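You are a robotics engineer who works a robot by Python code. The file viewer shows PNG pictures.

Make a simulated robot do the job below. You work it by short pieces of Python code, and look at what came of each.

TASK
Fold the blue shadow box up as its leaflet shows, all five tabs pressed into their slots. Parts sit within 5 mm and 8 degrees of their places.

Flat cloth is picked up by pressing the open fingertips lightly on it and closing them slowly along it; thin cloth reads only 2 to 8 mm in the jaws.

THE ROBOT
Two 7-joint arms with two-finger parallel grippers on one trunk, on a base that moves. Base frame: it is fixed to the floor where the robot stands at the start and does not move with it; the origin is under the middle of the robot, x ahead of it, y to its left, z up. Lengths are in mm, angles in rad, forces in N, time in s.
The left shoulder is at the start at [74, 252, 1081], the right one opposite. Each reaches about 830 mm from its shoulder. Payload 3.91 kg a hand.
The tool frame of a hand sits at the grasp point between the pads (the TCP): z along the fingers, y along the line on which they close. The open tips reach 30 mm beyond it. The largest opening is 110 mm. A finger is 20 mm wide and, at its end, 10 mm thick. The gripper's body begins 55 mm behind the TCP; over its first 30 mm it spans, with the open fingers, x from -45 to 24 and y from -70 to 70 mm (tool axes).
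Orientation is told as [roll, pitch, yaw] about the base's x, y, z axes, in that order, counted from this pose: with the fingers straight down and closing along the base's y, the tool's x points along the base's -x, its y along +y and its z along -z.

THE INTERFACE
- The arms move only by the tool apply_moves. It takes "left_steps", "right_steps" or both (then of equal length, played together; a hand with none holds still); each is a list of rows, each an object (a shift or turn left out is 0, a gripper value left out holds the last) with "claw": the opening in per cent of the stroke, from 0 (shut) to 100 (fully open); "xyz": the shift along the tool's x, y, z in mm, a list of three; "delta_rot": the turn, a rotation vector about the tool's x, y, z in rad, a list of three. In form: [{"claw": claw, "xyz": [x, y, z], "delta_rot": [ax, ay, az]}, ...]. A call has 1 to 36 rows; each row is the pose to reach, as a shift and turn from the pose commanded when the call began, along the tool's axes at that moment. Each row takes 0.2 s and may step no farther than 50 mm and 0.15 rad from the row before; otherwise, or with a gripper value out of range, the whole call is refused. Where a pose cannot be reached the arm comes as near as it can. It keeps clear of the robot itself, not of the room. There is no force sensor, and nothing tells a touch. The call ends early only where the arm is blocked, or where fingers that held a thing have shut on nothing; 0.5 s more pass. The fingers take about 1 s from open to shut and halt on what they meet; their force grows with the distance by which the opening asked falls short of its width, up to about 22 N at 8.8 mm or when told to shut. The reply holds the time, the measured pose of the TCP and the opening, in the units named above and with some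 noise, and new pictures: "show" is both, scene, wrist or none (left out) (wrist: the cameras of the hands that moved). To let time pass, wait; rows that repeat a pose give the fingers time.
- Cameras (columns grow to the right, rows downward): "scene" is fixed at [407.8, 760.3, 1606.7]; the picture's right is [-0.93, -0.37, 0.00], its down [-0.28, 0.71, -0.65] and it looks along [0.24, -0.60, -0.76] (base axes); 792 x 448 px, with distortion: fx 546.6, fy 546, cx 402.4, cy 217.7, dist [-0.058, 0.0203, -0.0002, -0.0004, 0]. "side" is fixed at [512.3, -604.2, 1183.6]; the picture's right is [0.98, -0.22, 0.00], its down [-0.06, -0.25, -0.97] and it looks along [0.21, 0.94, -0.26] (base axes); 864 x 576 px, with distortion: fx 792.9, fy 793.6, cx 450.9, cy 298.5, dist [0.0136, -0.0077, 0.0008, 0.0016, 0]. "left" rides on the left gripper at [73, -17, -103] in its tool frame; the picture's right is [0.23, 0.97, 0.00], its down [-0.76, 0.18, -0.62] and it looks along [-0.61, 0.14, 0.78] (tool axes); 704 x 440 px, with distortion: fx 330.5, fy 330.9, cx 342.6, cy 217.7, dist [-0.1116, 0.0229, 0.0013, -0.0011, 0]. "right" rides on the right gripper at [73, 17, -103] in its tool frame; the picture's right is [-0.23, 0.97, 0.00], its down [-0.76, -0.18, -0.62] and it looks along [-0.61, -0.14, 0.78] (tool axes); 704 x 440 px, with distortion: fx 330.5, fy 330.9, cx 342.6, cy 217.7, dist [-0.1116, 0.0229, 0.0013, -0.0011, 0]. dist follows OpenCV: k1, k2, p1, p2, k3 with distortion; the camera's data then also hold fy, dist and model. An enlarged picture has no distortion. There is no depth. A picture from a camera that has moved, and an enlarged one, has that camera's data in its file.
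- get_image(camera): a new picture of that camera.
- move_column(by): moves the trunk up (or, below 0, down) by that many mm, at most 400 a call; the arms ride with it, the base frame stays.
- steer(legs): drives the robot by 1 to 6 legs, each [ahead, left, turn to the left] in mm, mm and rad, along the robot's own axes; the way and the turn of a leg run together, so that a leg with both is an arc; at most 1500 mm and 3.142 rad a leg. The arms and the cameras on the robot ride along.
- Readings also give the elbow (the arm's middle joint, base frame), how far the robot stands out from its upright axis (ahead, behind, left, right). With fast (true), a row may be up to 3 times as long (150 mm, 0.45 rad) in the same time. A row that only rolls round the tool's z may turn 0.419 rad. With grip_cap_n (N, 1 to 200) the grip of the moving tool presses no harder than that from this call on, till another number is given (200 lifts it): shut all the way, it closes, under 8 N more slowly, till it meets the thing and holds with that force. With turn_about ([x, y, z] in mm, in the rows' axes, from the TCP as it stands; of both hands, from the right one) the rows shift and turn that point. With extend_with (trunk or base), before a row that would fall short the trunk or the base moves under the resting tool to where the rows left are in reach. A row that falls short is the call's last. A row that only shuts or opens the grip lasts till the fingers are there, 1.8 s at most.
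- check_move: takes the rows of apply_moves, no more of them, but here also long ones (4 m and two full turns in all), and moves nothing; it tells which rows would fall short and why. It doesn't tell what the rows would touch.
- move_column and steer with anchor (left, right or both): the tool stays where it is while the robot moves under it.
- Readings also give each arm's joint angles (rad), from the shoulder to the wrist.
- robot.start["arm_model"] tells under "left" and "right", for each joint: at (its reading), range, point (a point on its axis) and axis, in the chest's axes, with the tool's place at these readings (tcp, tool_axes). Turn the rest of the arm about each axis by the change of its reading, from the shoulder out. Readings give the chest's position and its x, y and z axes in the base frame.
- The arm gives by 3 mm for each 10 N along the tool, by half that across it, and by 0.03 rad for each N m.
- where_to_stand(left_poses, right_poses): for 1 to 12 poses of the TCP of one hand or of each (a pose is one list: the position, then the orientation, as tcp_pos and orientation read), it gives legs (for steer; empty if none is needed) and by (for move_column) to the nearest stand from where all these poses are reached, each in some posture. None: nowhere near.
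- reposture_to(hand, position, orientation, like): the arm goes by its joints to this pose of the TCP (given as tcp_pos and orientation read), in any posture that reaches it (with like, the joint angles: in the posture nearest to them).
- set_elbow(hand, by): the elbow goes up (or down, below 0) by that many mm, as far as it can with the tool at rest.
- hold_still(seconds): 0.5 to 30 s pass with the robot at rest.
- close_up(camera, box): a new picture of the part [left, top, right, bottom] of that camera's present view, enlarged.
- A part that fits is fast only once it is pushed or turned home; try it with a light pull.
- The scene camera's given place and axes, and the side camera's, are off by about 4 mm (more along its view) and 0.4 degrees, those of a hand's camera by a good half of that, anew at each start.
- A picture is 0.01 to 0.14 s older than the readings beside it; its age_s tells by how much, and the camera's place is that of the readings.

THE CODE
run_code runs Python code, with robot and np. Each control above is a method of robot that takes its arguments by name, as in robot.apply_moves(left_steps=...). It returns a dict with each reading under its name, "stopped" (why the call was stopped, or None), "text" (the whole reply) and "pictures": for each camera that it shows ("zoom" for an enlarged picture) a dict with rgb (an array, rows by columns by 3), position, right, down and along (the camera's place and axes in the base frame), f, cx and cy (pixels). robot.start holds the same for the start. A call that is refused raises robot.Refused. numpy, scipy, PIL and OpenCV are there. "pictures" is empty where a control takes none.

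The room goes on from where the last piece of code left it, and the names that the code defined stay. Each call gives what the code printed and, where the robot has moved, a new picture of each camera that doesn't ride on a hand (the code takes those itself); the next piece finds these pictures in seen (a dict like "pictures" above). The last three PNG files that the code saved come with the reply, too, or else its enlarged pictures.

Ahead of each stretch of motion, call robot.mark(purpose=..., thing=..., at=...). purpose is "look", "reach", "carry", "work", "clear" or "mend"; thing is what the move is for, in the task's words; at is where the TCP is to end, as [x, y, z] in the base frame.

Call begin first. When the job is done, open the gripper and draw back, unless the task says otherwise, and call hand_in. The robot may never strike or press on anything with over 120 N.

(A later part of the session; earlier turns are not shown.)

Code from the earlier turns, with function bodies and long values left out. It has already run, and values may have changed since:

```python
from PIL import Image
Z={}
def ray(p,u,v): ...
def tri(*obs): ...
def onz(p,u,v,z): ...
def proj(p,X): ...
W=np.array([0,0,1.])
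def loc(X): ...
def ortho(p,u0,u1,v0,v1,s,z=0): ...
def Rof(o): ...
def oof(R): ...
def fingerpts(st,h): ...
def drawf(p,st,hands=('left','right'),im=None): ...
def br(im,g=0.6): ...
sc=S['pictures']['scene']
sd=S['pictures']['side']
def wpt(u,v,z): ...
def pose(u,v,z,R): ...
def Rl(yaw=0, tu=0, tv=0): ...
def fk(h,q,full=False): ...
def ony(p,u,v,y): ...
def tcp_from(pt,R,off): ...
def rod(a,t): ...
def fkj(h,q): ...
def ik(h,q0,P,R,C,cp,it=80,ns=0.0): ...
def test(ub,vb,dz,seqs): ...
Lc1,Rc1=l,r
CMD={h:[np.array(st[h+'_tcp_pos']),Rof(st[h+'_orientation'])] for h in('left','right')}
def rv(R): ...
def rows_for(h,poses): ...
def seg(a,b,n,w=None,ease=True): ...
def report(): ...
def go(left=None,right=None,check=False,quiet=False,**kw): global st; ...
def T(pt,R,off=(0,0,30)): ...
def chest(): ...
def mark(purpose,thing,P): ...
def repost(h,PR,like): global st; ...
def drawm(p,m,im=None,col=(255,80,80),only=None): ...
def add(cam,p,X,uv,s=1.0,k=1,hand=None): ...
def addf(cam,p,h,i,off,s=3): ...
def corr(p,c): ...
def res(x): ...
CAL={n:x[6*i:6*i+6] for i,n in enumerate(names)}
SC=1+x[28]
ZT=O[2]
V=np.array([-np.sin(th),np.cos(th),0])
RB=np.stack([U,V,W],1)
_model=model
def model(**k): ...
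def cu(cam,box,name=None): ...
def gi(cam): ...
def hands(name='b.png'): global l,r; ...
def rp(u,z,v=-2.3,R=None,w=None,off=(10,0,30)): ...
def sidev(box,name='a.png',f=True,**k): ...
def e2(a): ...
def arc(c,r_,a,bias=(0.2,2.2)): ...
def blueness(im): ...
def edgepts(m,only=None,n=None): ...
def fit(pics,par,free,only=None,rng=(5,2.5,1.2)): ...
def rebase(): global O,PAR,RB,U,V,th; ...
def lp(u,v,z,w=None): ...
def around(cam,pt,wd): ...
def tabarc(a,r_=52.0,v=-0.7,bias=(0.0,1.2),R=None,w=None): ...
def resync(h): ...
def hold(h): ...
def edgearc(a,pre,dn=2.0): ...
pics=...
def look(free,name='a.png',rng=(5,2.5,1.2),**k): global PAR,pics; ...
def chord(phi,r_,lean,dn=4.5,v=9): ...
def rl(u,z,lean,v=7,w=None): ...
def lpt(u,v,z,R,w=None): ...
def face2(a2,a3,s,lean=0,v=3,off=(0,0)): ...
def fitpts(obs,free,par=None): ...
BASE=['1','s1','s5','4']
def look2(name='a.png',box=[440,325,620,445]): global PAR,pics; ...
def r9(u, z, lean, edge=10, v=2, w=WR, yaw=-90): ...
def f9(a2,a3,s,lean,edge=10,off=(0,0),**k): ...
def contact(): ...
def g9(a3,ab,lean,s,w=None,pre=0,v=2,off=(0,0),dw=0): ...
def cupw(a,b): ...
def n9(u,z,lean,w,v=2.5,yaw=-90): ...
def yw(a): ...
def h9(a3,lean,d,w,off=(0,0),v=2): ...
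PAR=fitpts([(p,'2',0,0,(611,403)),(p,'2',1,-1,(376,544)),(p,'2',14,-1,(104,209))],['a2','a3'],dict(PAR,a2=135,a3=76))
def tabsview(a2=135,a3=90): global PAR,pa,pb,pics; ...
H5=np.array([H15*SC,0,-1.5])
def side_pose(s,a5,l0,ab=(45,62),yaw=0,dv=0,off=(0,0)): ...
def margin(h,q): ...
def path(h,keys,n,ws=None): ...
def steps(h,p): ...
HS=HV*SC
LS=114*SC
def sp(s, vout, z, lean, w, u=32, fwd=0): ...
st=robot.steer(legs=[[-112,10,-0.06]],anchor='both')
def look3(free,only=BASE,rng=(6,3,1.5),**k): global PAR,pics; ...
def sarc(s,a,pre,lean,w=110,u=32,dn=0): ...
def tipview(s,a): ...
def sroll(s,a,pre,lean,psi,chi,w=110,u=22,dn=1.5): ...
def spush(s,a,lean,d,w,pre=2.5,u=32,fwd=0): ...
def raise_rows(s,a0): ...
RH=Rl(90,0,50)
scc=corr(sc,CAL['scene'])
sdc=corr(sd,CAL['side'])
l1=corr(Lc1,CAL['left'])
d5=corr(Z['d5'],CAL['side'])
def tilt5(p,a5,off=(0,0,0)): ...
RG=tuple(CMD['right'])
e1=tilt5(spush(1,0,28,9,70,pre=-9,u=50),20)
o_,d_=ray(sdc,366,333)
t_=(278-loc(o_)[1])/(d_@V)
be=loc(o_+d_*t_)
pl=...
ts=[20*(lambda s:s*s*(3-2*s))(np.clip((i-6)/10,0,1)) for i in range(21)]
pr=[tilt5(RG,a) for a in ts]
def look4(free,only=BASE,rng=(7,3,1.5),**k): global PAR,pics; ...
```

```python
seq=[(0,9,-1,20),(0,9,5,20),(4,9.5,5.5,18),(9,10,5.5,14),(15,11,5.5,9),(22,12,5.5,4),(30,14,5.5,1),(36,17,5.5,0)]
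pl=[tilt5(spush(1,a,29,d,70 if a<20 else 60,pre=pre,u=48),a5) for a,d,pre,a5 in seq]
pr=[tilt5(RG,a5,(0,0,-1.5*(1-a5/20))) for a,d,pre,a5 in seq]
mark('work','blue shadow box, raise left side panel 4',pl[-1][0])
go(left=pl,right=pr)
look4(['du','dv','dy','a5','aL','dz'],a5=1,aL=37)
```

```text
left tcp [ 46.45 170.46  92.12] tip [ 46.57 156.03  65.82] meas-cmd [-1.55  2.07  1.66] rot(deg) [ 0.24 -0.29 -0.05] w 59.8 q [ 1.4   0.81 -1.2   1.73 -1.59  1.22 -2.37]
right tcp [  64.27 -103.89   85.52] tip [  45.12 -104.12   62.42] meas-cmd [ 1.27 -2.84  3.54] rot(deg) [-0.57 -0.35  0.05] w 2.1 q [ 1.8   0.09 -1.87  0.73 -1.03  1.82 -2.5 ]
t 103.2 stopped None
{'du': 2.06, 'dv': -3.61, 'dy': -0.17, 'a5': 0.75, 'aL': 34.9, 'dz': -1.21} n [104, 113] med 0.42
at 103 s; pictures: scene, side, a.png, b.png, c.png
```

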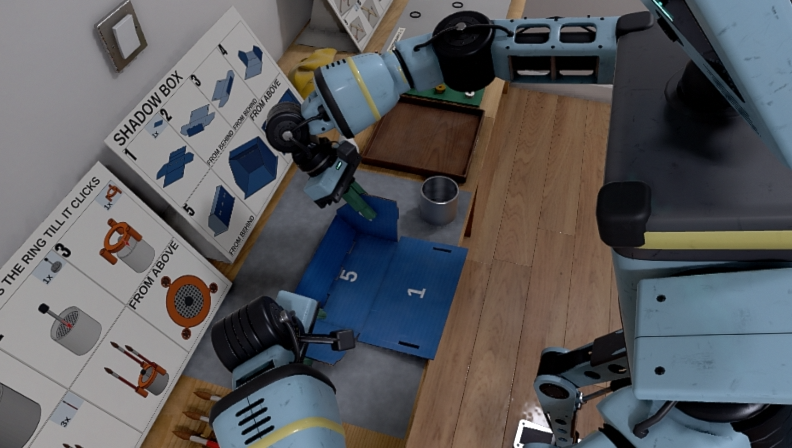

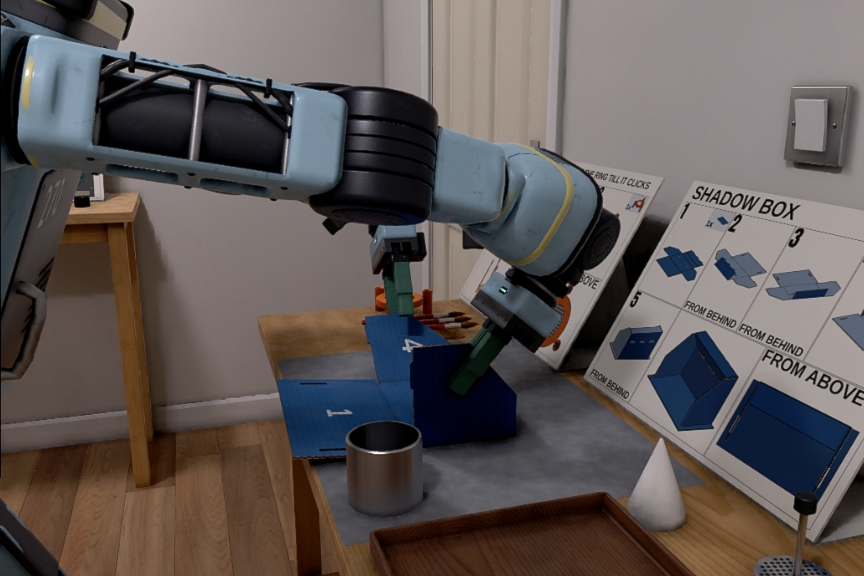

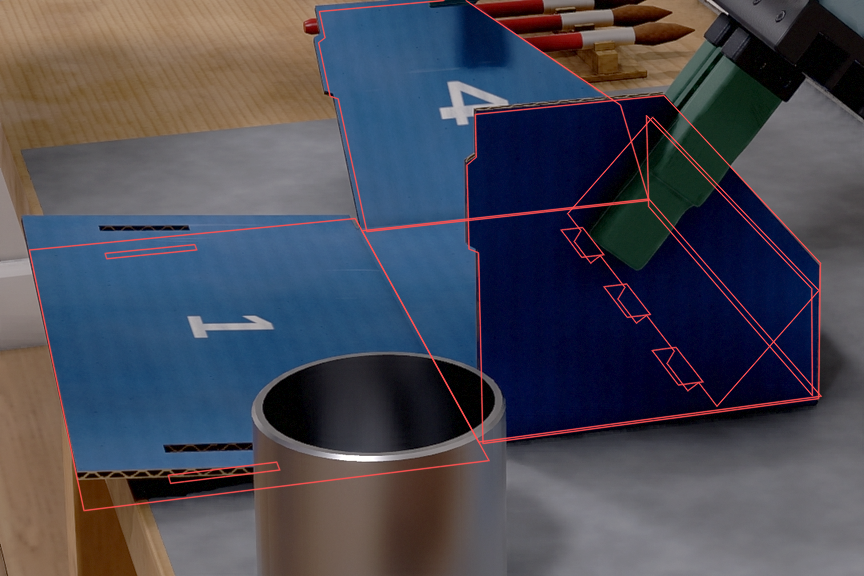

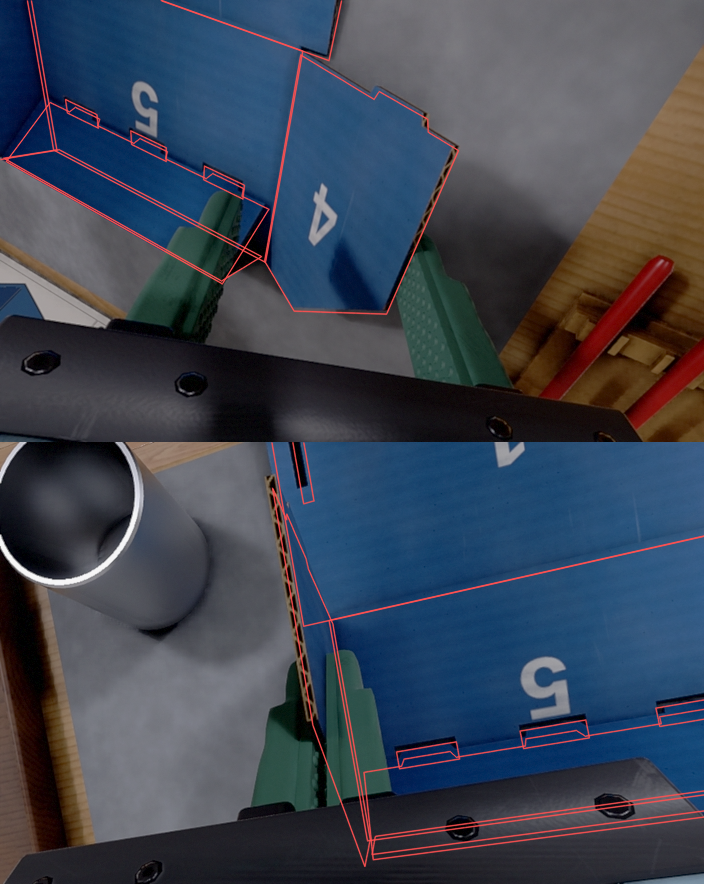

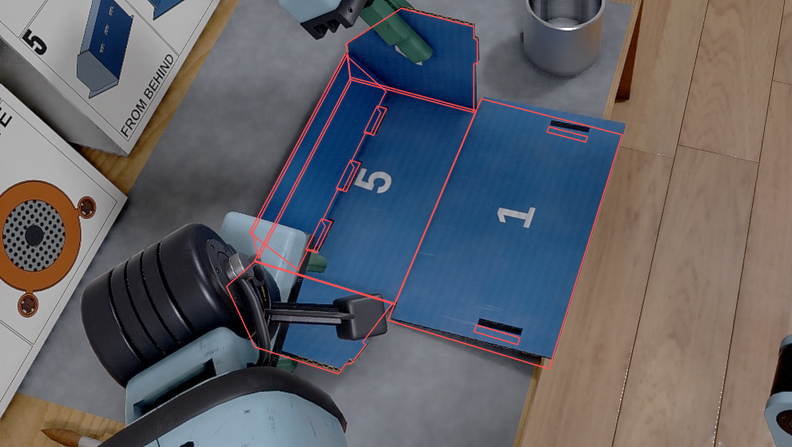

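```python
PAR=fit(pics[:2],dict(PAR,dz=0.3,a5=0,du=1),['du','dv','dy','aL','aR'],only=['4','s5']);rebase()
s=1
pl=[spush(s,43,29,21,52,u=46,pre=2.5),spush(s,50,27,26,42,u=43,fwd=4),spush(s,58,24,30,34,u=39,fwd=11),spush(s,66,19,35,28,u=38,fwd=17.5,pre=1.5),spush(s,73,14,40,22,u=38,fwd=24,pre=0.5),spush(s,79,9,46,18,u=40,fwd=30,pre=0),spush(s,83,4,52,16,u=42,fwd=36,pre=-1),(*side_pose(s,0,40,dv=1),16)]
print(steps('left',pl));go(left=pl,check=True)
mark('work','blue shadow box, raise left side panel 4',pl[-1][0])
go(left=pl,right=hold('right'))
look4(['du','dv','dy','aL','aR'],only=['4','s5'],aL=86);hands('b.png')
```

```text
{'du': 0.14, 'dv': -5.21, 'dy': 0.12, 'aL': 35.95, 'aR': 91.19} n [74, 62] med 0.34
(np.float64(12.8), np.float64(0.143))
every row is in reach
left tcp [ 63.44 100.25  83.72] tip [ 44.16 100.08  60.73] meas-cmd [ 0.26 -1.13  0.24] rot(deg) [-0.35 -0.01  0.07] w 16.4 q [ 1.67  0.09 -1.52  0.71 -1.35  1.94 -2.48]
right tcp [ 63.92 -98.71  85.52] tip [ 44.75 -98.77  62.44] meas-cmd [ 1.27 -2.74  3.54] rot(deg) [-0.4  -0.29 -0.1 ] w 2.1 q [ 1.8   0.09 -1.87  0.73 -1.03  1.82 -2.5 ]
t 105.7 stopped None
{'du': 0.65, 'dv': -0.38, 'dy': -0.59, 'aL': 83.74, 'aR': 91.85} n [65, 42] med 0.3
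at 106 s; pictures: scene, side, a.png, c.png, b.png
```

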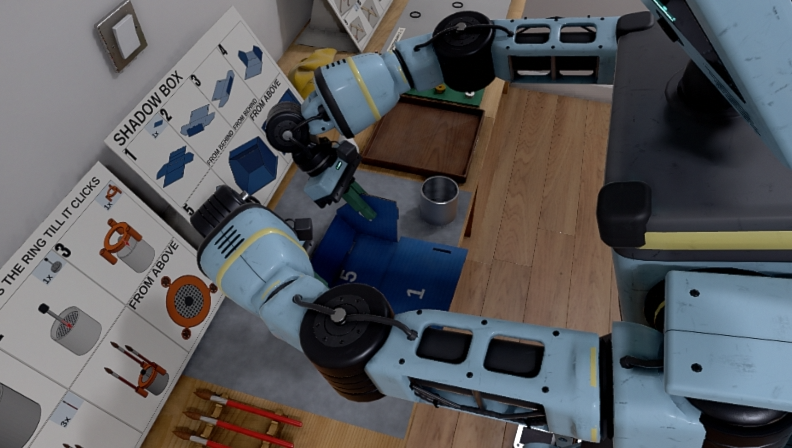

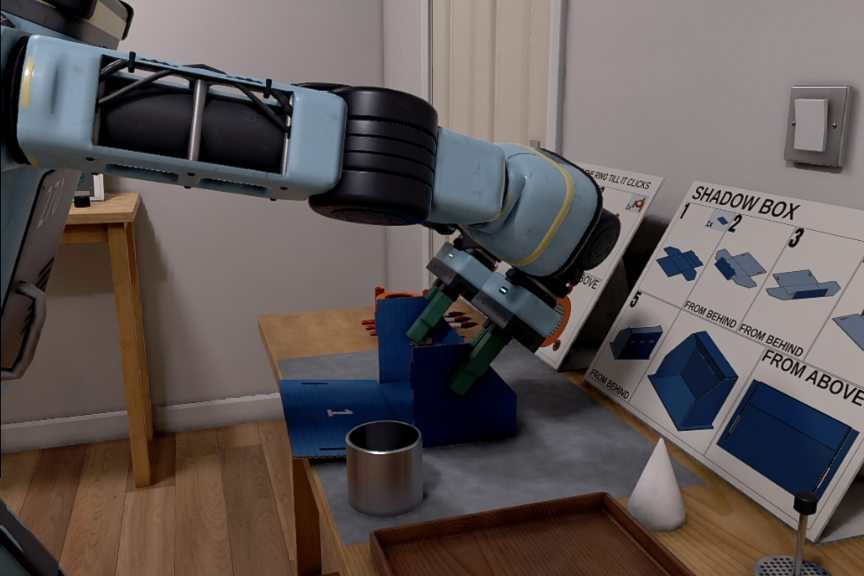

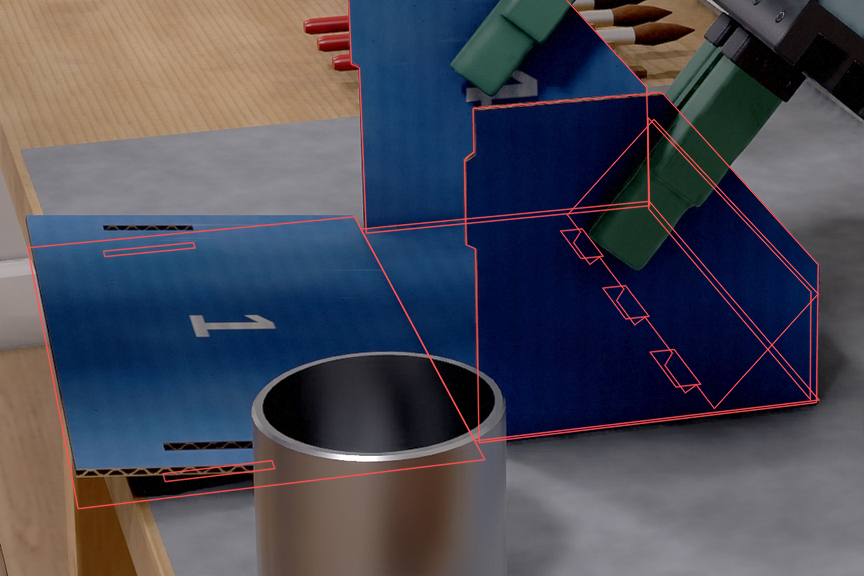

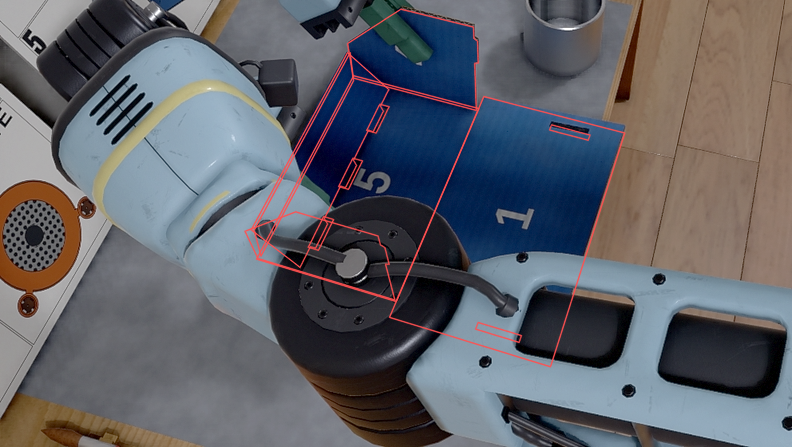

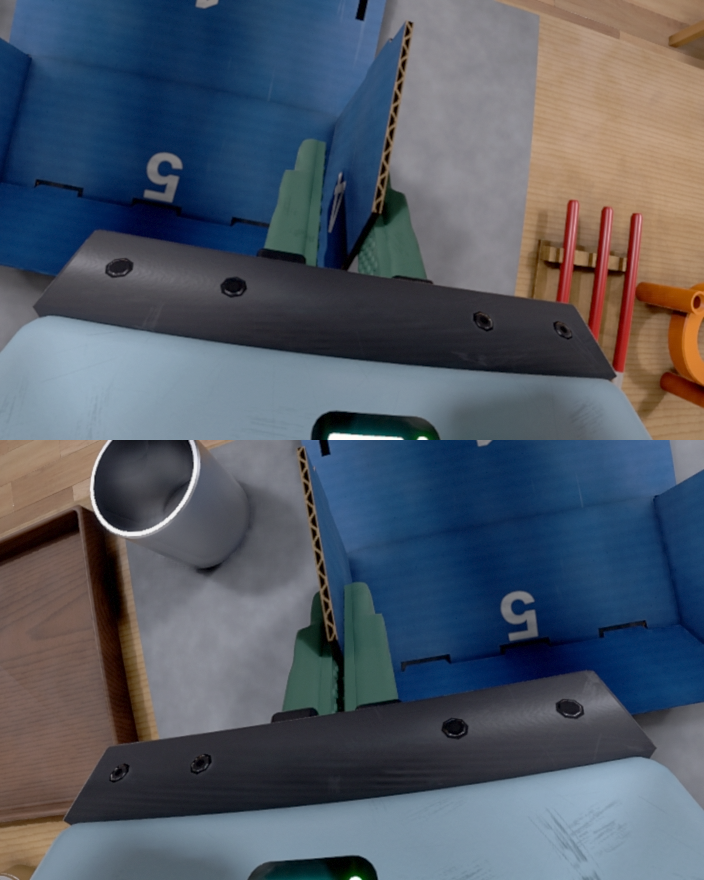

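```python
pl=[(*CMD['left'],0)];pr=[(CMD['right'][0]-V*3.3+W*1.0,CMD['right'][1],None)]
mark('work','blue shadow box, hold both sides upright',pl[-1][0])
go(left=pl*3,right=pr)
G={h:(np.array(st[h+'_tcp_pos']),CMD[h][1].copy()) for h in CMD};BI={h:G[h][0]-CMD[h][0] for h in CMD}
def up5(h,a,dv=0,dz=-1,rot=None):
    P,R,_=tilt5(G[h],a,(22*min(1,a/75),dv,dz*min(1,a/20)))
    if rot is not None:R=tilt5(G[h],rot)[1]
    return (P-BI[h],R,None)
aa=[3,9,16,24,32,40,48,56,64,71,76,81,85,88,90,92]
go(left=[up5('left',a) for a in aa],right=[up5('right',a) for a in aa],check=True)
look4(['du','dv','dy','aL','aR'],only=['4','s5'],aL=90,aR=90);hands('b.png')
```

```text
left tcp [ 63.84 100.32  83.82] tip [ 44.54 100.34  60.85] meas-cmd [ 0.66 -1.06  0.34] rot(deg) [-0.22  0.05 -0.33] w 2.6 q [ 1.67  0.09 -1.52  0.7  -1.35  1.95 -2.48]
right tcp [  64.43 -100.04   85.62] tip [ 45.24 -99.89  62.56] meas-cmd [ 1.78 -0.77  2.64] rot(deg) [ 0.13 -0.24 -0.08] w 2.2 q [ 1.8   0.1  -1.86  0.74 -1.03  1.81 -2.51]
t 106.5 stopped None
every row is in reach
{'du': 1.0, 'dv': -0.49, 'dy': -0.39, 'aL': 86.93, 'aR': 90.88} n [66, 45] med 0.26
at 106 s; pictures: scene, side, a.png, c.png, b.png
```

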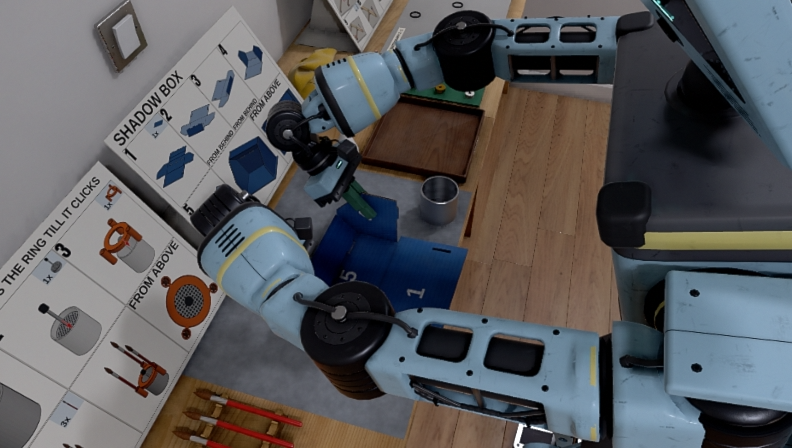

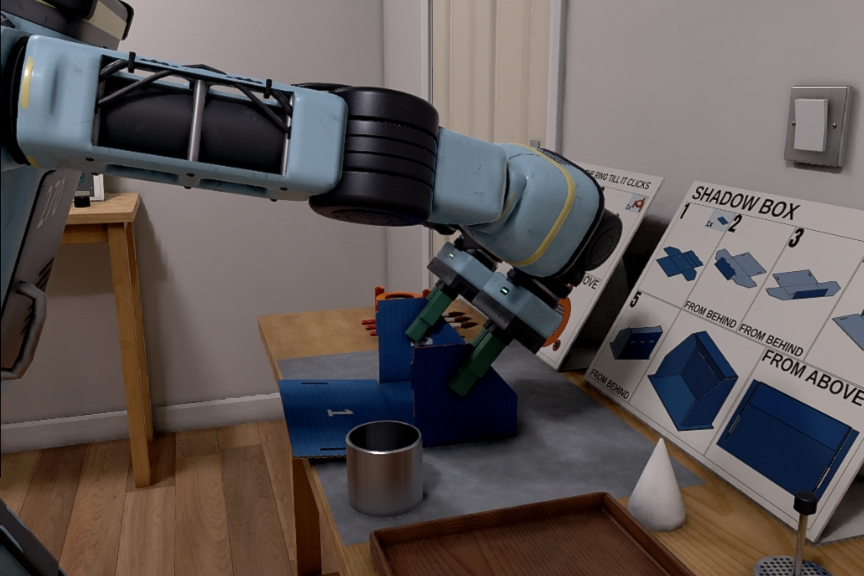

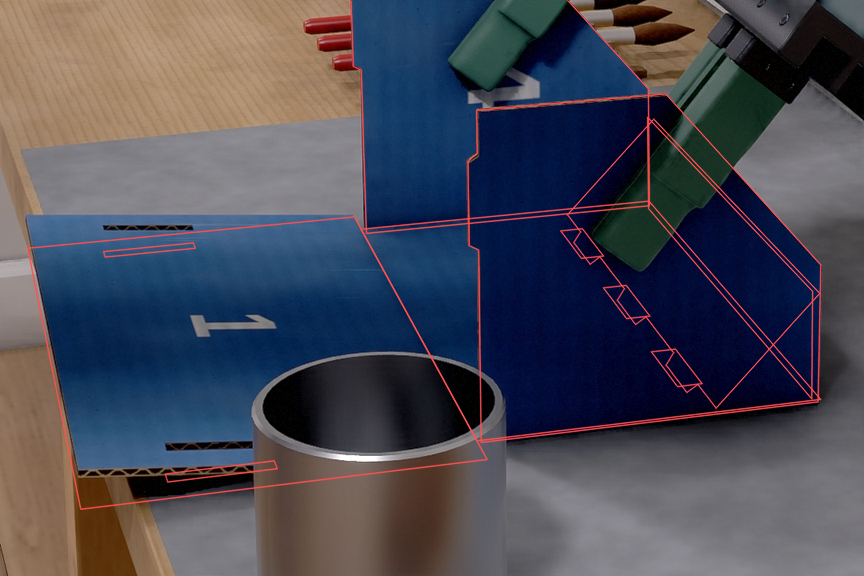

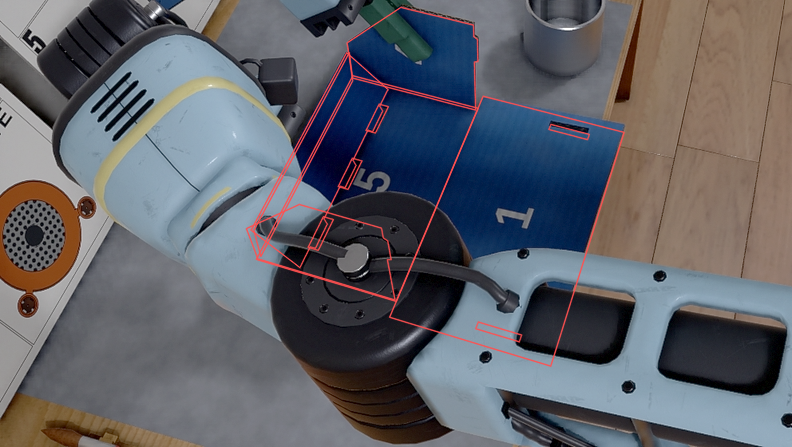

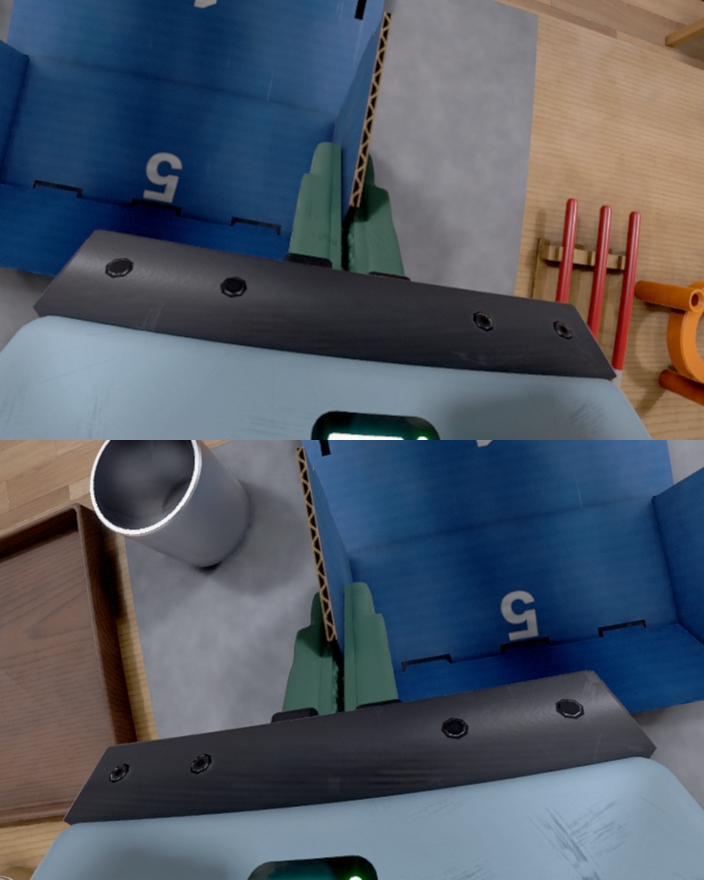

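```python
aa=[3,9,16,24,32,40,48,56,64,71,77,81]
pl=[up5('left',a) for a in aa];pr=[up5('right',a) for a in aa]
mark('work','blue shadow box, raise back panel 5',pr[-1][0])
go(left=pl,right=pr)
look4(['du','dv','dy','a5','aL','aR','dz'],du=22,a5=80,aL=90,aR=90);hands('b.png')
```

```text
left tcp [-54.56 101.01  74.12] tip [-34.58 100.87  51.74] meas-cmd [-0.69 -0.37 -0.54] rot(deg) [-0.34 -0.77 -0.02] w 2.6 q [ 1.67  0.52 -1.94  2.32 -2.79  1.64 -1.2 ]
right tcp [ -54.72 -100.1    77.52] tip [ -34.69 -100.01   55.18] meas-cmd [ 1.96 -0.84  4.29] rot(deg) [-0.07 -0.88  0.15] w 2.2 q [ 1.97  0.37 -2.23  2.33 -2.67  1.51 -0.9 ]
t 109.3 stopped None
{'du': 21.29, 'dv': 0.64, 'dy': 0.23, 'a5': 79.44, 'aL': 87.53, 'aR': 90.06, 'dz': 0.16} n [116, 101] med 0.3
at 109 s; pictures: scene, side, a.png, c.png, b.png
```

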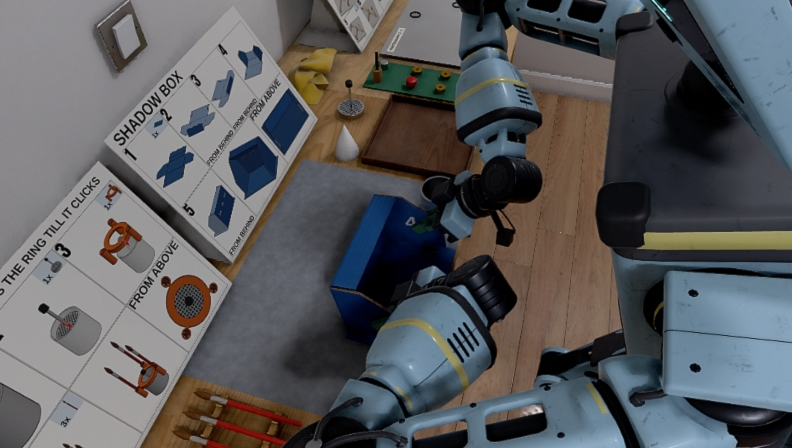

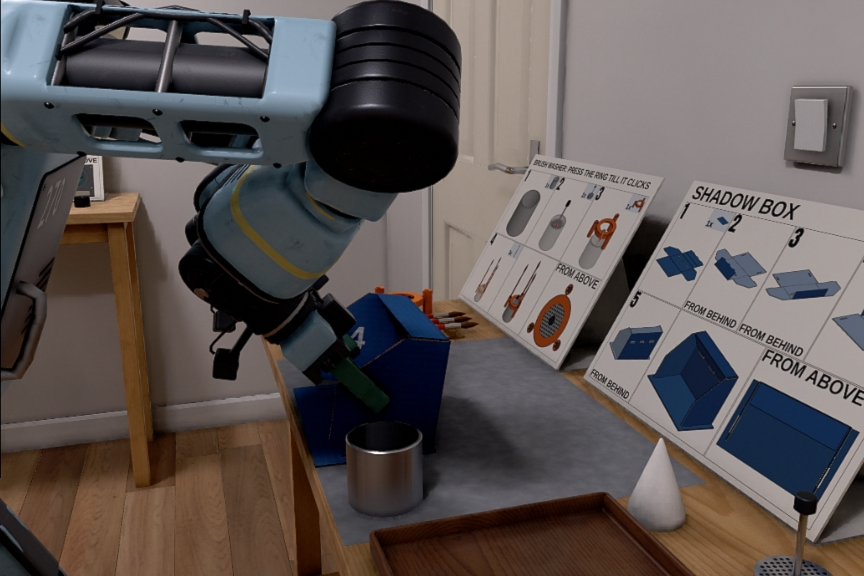

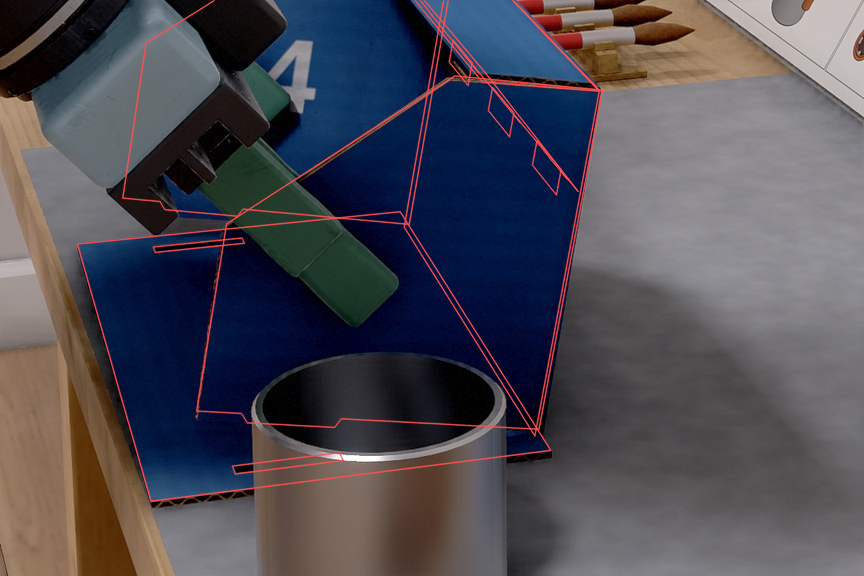

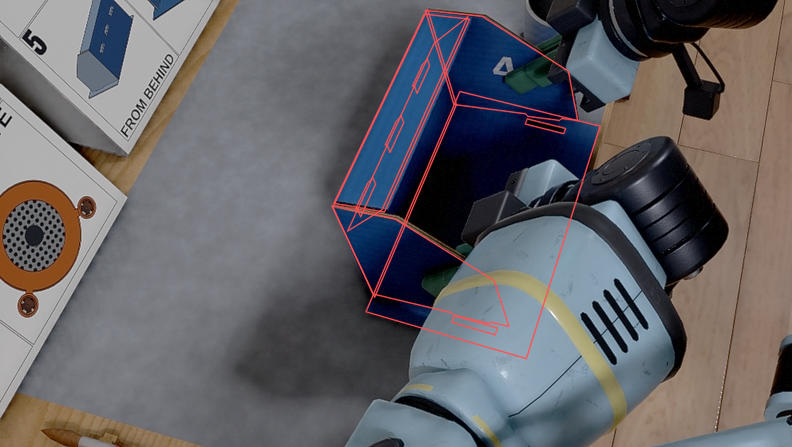

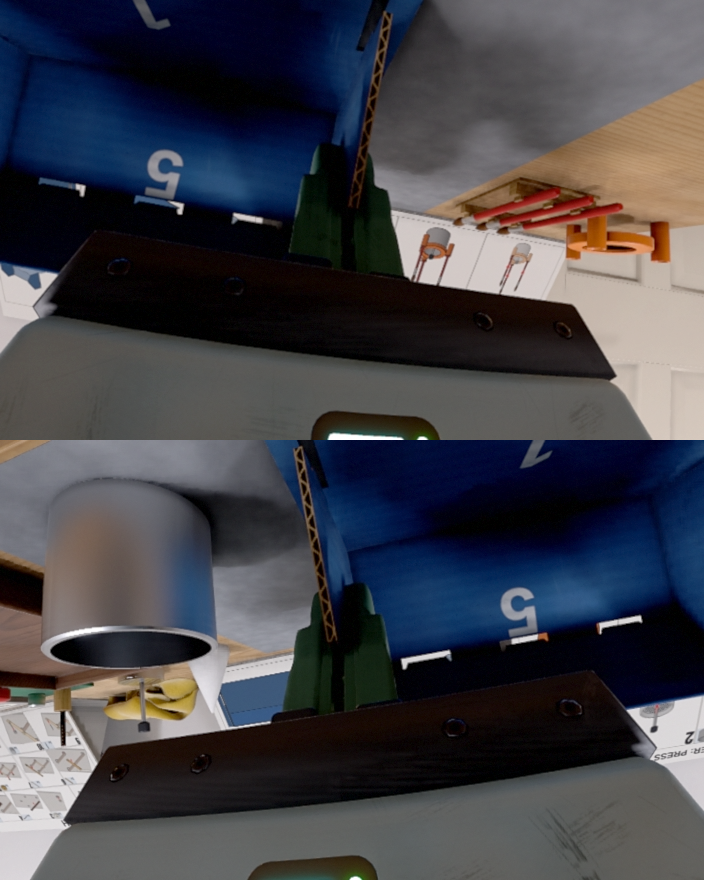

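```python
import inspect
print(PAR)
report()
```

```text
{'du': 21.288341219424503, 'dv': 0.6367014645325773, 'dy': 0.23085846989516245, 'a2': 135, 'aL': 87.5328911009117, 'aR': 90.0643623318955, 'dz': 0.1620233540148962, 'a3': 91, 'a5': 79.44305593609474}
left tcp [-54.56 101.01  74.12] tip [-34.58 100.87  51.74] meas-cmd [-0.69 -0.37 -0.54] rot(deg) [-0.34 -0.77 -0.02] w 2.6 q [ 1.67  0.52 -1.94  2.32 -2.79  1.64 -1.2 ]
right tcp [ -54.72 -100.1    77.52] tip [ -34.69 -100.01   55.18] meas-cmd [ 1.96 -0.84  4.29] rot(deg) [-0.07 -0.88  0.15] w 2.2 q [ 1.97  0.37 -2.23  2.33 -2.67  1.51 -0.9 ]
t 109.3 stopped None
at 109 s; pictures: none, as the robot has not moved
```

```python
hands('a.png')
zl=cu('left',[280,0,470,119]);zr=cu('right',[215,0,405,119])
Image.fromarray(br(np.vstack([zl['rgb'],zr['rgb']]),0.6)).save('b.png')
zs=cu('side',[270,315,530,488],'c.png')
```

```text
at 109 s; pictures: a.png, b.png, c.png
```

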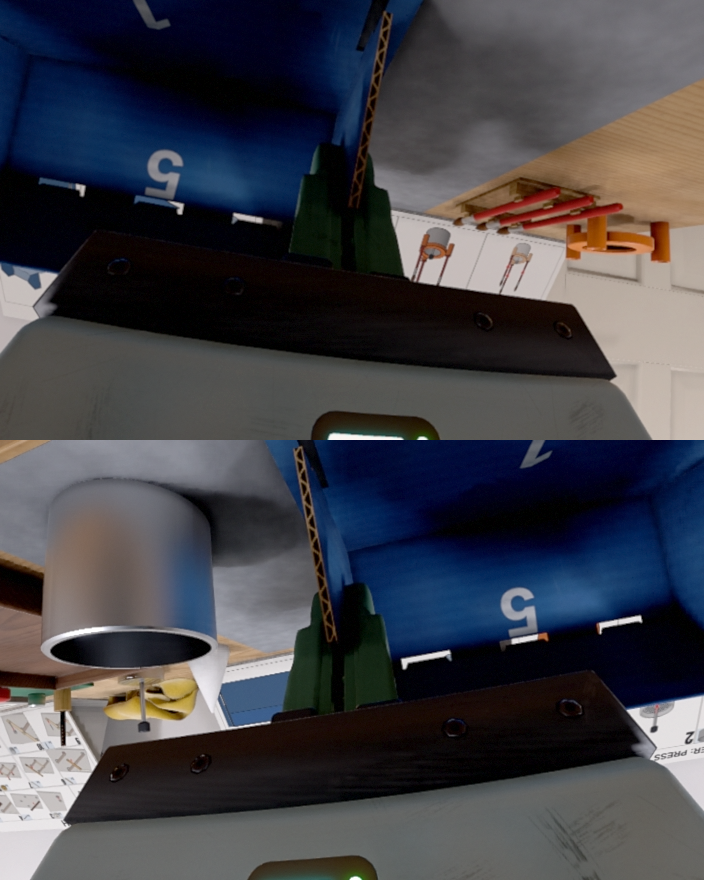

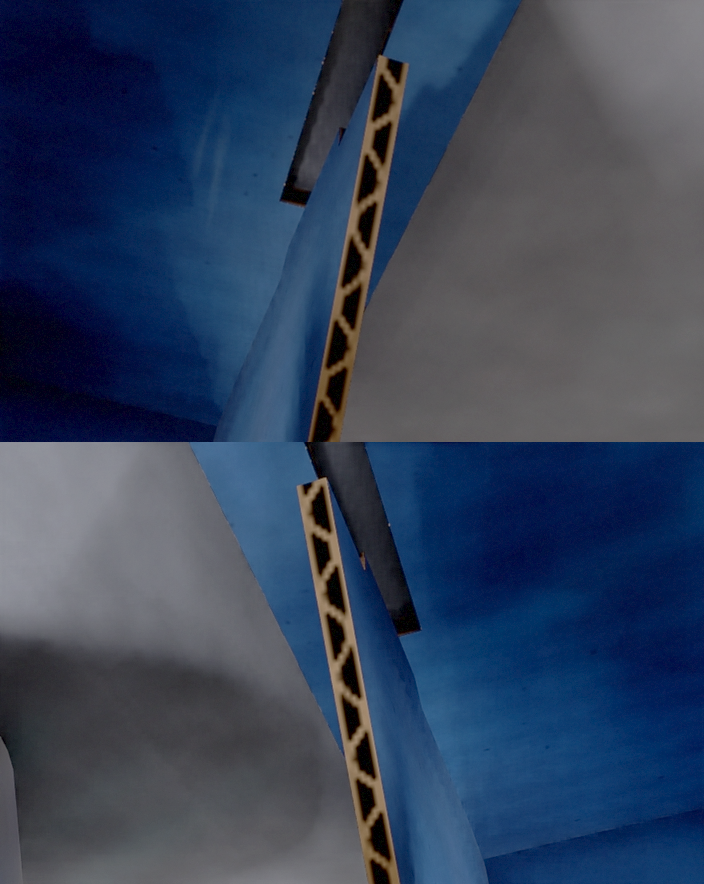

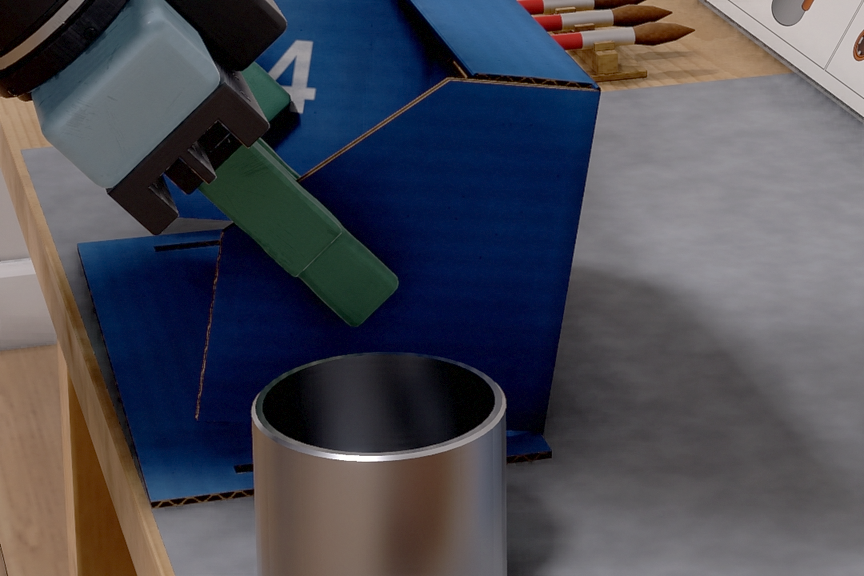

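```python
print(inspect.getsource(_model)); print(SC,H5)
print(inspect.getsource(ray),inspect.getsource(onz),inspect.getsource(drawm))
m=model(**PAR)
Image.fromarray(np.vstack([drawm(zl,m),drawm(zr,m)])).save('b.png')
```

```text
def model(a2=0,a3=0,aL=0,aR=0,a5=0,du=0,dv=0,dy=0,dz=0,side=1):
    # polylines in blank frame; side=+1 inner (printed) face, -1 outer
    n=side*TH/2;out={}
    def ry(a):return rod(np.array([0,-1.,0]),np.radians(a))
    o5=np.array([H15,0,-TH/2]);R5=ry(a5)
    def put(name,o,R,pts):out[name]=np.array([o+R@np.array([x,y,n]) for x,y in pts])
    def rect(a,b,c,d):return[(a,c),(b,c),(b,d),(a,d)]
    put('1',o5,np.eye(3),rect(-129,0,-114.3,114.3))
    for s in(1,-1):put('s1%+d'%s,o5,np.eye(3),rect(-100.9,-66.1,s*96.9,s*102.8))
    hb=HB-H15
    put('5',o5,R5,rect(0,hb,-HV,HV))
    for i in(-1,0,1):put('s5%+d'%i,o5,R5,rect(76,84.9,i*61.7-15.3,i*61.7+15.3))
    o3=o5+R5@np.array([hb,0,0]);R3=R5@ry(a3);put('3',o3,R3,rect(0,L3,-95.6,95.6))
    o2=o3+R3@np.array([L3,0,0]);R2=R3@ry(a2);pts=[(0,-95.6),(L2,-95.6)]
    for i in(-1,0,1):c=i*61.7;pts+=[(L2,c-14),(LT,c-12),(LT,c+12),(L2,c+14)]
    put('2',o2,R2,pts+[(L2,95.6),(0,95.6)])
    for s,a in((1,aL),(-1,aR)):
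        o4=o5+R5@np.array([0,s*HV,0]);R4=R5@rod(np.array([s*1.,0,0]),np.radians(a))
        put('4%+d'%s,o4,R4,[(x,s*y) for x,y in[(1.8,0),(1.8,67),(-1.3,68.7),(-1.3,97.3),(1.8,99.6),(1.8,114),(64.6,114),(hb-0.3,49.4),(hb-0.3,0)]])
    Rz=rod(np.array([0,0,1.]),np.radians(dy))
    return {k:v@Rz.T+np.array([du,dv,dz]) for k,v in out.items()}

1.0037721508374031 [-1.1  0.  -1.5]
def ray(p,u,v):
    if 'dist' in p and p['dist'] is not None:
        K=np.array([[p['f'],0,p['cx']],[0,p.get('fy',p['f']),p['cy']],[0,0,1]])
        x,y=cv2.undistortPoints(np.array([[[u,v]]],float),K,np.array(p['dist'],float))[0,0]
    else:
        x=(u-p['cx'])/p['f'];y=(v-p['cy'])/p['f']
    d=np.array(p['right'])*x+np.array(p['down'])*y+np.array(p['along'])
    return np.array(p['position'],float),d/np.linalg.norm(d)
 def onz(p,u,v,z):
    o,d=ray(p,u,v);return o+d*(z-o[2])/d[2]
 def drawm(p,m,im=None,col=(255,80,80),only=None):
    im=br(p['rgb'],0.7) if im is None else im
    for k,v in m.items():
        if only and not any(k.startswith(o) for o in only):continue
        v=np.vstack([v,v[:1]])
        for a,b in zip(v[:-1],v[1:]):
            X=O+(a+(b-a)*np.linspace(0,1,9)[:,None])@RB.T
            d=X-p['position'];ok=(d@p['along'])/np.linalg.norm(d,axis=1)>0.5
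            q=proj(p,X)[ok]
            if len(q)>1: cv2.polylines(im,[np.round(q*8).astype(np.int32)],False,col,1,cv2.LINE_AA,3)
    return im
at 109 s; pictures: b.png
```

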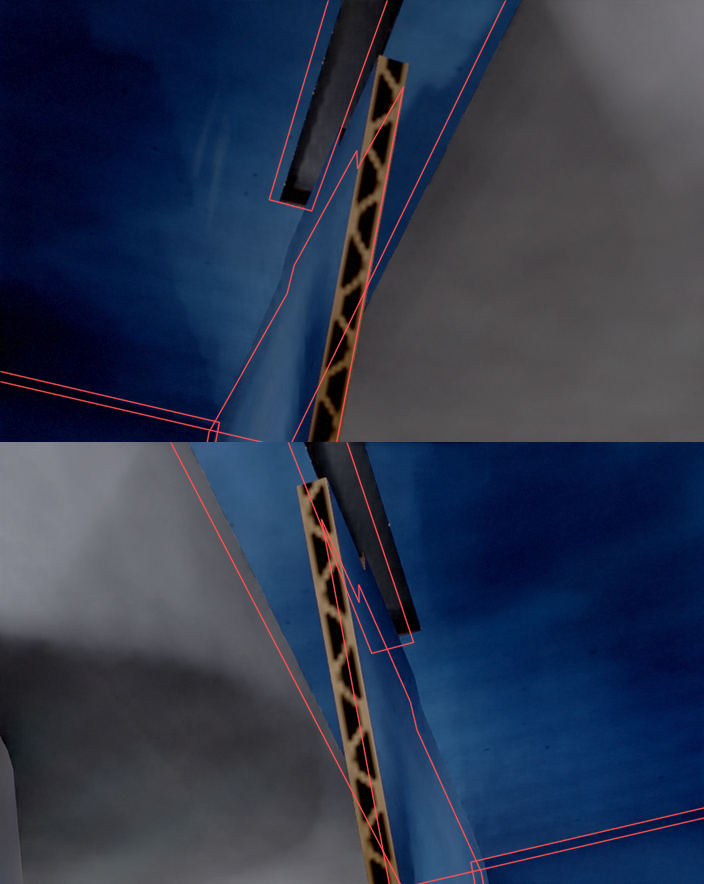

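```python
def lz(p,x,y,z):
    o,d=ray(p,x,y);o=loc(o);d=RB.T@d;return o+d*(z-o[2])/d[2]
print('cams',loc(zl['position']),loc(zr['position']))
print('L slot',lz(zl,279,201,0),lz(zl,305,207,0),lz(zl,344,0,0),lz(zl,404,0,0),'edge',lz(zl,523,0,0),lz(zl,372,300,0))
for z in (17,20,23):print('L corner',lz(zl,379,55,z),lz(zl,408,63,z),'tab',lz(zl,340,128,z-6),lz(zl,288,243,z-11),'root',lz(zl,216,420,0))
y0=442
print('R slot',lz(zr,421,630-y0,0),lz(zr,365,0,0),lz(zr,305,0,0),'edge',lz(zr,190,0,0),lz(zr,342,752-y0,0))
for z in (17,20,23):print('R corner',lz(zr,327,478-y0,z),lz(zr,297,486-y0,z),'tab',lz(zr,365,552-y0,z-6),lz(zr,410,668-y0,z-11),'root',lz(zr,486,858-y0,0))
```

```text
cams [-176.4    86.5   102.04] [-177.43  -82.87  103.66]
L slot [-46.43  99.05   0.  ] [-46.6  102.63   0.  ] [-78.56  99.17  -0.  ] [-80.58 105.16   0.  ] edge [-84.46 116.71  -0.  ] [-30.88 116.91   0.  ]
L corner [-90.36 101.7   17.  ] [-90.4  104.52  17.  ] tab [-73.9 101.6  11. ] [-46.72 101.15   6.  ] root [ 15.92 100.24   0.  ]
L corner [-93.4  101.17  20.  ] [-93.44 103.88  20.  ] tab [-77.28 101.11  14.  ] [-50.77 100.69   9.  ] root [ 15.92 100.24   0.  ]
L corner [-96.43 100.63  23.  ] [-96.47 103.25  23.  ] tab [-80.66 100.61  17.  ] [-54.82 100.24  12.  ] root [ 15.92 100.24   0.  ]
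R slot [-47.3  -95.42   0.  ] [-77.25 -95.16   0.  ] [ -79.27 -101.27    0.  ] edge [ -83.04 -112.66    0.  ] [ -25.66 -112.81    0.  ]
R corner [-91.15 -97.5   17.  ] [ -91.21 -100.4    17.  ] tab [-74.88 -97.36  11.  ] [-48.45 -97.58   6.  ] root [ 17.2  -96.51   0.  ]
R corner [-94.13 -96.99  20.  ] [-94.19 -99.79  20.  ] tab [-78.2  -96.89  14.  ] [-52.41 -97.13   9.  ] root [ 17.2  -96.51   0.  ]
R corner [-97.12 -96.48  23.  ] [-97.18 -99.18  23.  ] tab [-81.52 -96.43  17.  ] [-56.37 -96.68  12.  ] root [ 17.2  -96.51   0.  ]
at 109 s; pictures: none, as the robot has not moved
```

```python
angs=[83,85,86.5,87.5]
pl=[up5('left',a,dv=-0.3) for a in angs];pr=[up5('right',a) for a in angs]
go(left=pl,right=pr,check=True)
mark('work','back panel of the shadow box, side tabs to their slots',pl[-1][0])
go(left=pl,right=pr)
zl=cu('left',[280,0,470,119]);zr=cu('right',[215,0,405,119])
Image.fromarray(br(np.vstack([zl['rgb'],zr['rgb']]),0.6)).save('b.png')
zs=cu('side',[270,315,530,488],'c.png')
```

```text
every row is in reach
left tcp [-61.68 100.97  65.52] tip [-39.28 100.88  45.56] meas-cmd [ 0.49 -0.11 -0.25] rot(deg) [-0.   -0.8  -0.23] w 2.6 q [ 1.81  0.38 -2.2   2.32 -2.87  1.67 -0.94]
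right tcp [ -63.98 -100.7    67.32] tip [ -41.5  -100.67   47.45] meas-cmd [ 1.08 -1.44  3.18] rot(deg) [ 0.1  -1.03 -0.17] w 2.2 q [ 1.9   0.32 -2.29  2.33 -2.82  1.65 -0.81]
t 110.4 stopped None
at 110 s; pictures: scene, side, b.png, c.png
```

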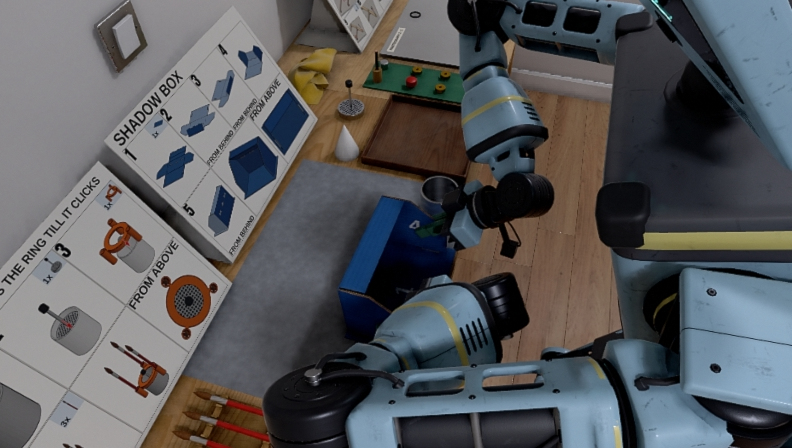

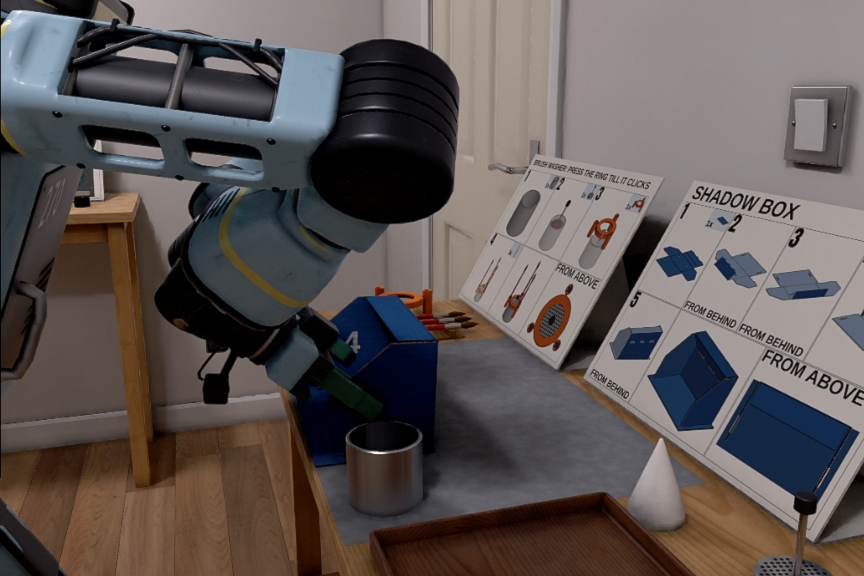

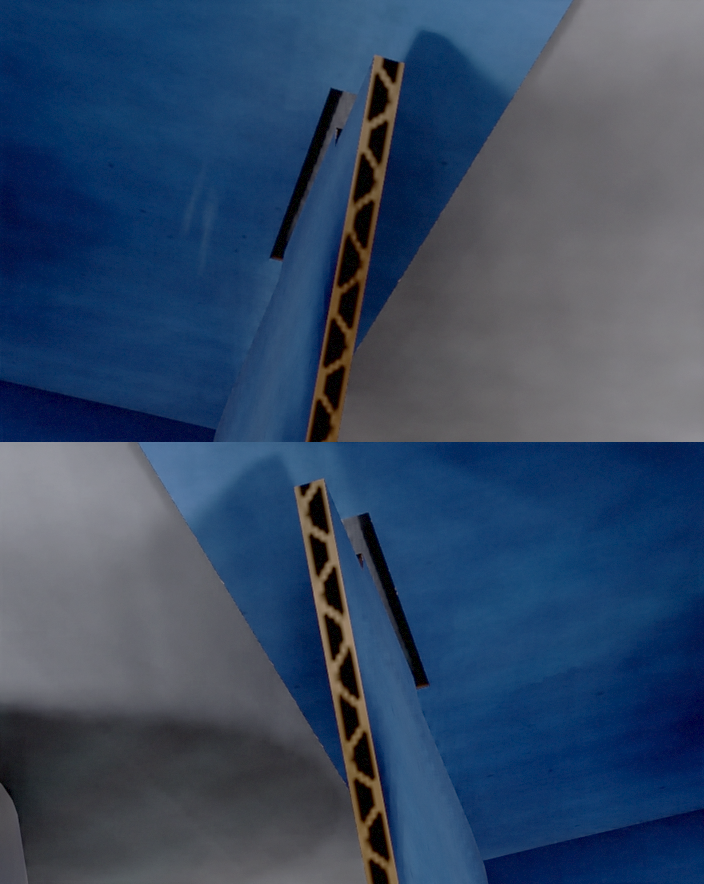

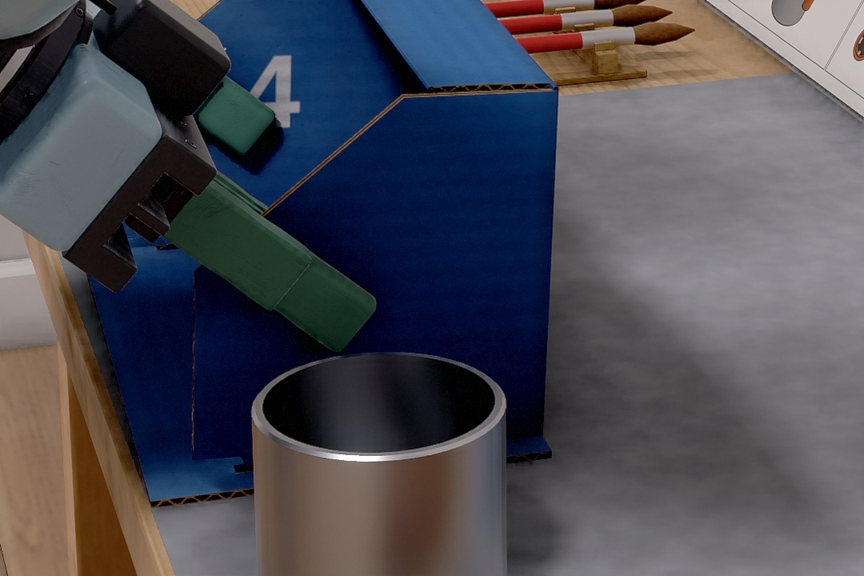

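```python
print('L slot',lz(zl,270,259,0),lz(zl,331,88,0),'edge',lz(zl,578,0,0),lz(zl,358,348,0))
for z in (6,8,10):print('L corner',lz(zl,374,55,z),lz(zl,404,63,z),'tab',lz(zl,336,128,z-4))
print('R slot',lz(zr,429,686-y0,0),lz(zr,368,513-y0,0),'edge',lz(zr,138,0,0),lz(zr,345,784-y0,0))
for z in (6,8,10):print('R corner',lz(zr,324,479-y0,z),lz(zr,294,486-y0,z),'tab',lz(zr,362,553-y0,z-4))
print([ (j['range']) for j in robot.start['arm_model']['left']['joints']] if 'joints' in robot.start['arm_model']['left'] else robot.start['arm_model']['left'])
```

```text
L slot [-43.9  100.02   0.  ] [-78.76 100.     0.  ] edge [-97.74 118.03   0.  ] [-25.18 117.49   0.  ]
L corner [-92.51 101.68   6.  ] [-92.56 104.52   6.  ] tab [-75.84 101.6    2.  ]
L corner [-95.07 101.28   8.  ] [-95.12 104.04   8.  ] tab [-78.7  101.22   4.  ]
L corner [-97.63 100.88  10.  ] [-97.68 103.56  10.  ] tab [-81.56 100.84   6.  ]
R slot [-46.4  -96.26   0.  ] [-81.49 -96.03   0.  ] edge [ -98.49 -113.68    0.  ] [ -25.16 -114.08    0.  ]
R corner [-95.32 -97.82   6.  ] [ -95.54 -100.66    6.  ] tab [-78.61 -97.79   2.  ]
R corner [-97.84 -97.43   8.  ] [ -98.05 -100.19    8.  ] tab [-81.43 -97.42   4.  ]
R corner [-100.36  -97.04   10.  ] [-100.57  -99.72   10.  ] tab [-84.24 -97.04   6.  ]
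{'at': [0.60004, 1.98025, 0.41766, 2.19946, -0.95888, 1.6804, -2.40157], 'range': [[-1.15192, 2.96706], [-0.40143, 2.56563], [-2.56563, 2.56563], [0.03491, 2.51327], [-2.86234, 2.86234], [-2.00713, 2.00713], [-3.00197, 3.00197]], 'point': [[20.0, 182.0, 0.0], [20.0, 252.0, 0.0], [-2.4, 343.6, 32.8], [-38.5, 552.4, 134.1], [21.9, 506.0, 203.0], [141.5, 366.0, 301.7], [169.9, 366.0, 254.6]], 'axis': [[0.0, -1.0, 0.0], [0.8253, 0.0, 0.5646], [0.2248, -0.9173, -0.3286], [0.8082, 0.364, -0.463], [-0.5725, 0.67, -0.4726], [0.5774, 0.7387, 0.3479], [-0.5161, 0.0, 0.8565]], 'slides': [False, False, False, False, False, False, False], 'tcp': [239.6, 366.0, 139.0], 'tool_axes': [[-0.8565, -0.0003, -0.5161], [-0.0002, 1.0, -0.0001], [0.5161, 0.0, -0.8565]]}
at 110 s; pictures: none, as the robot has not moved
```

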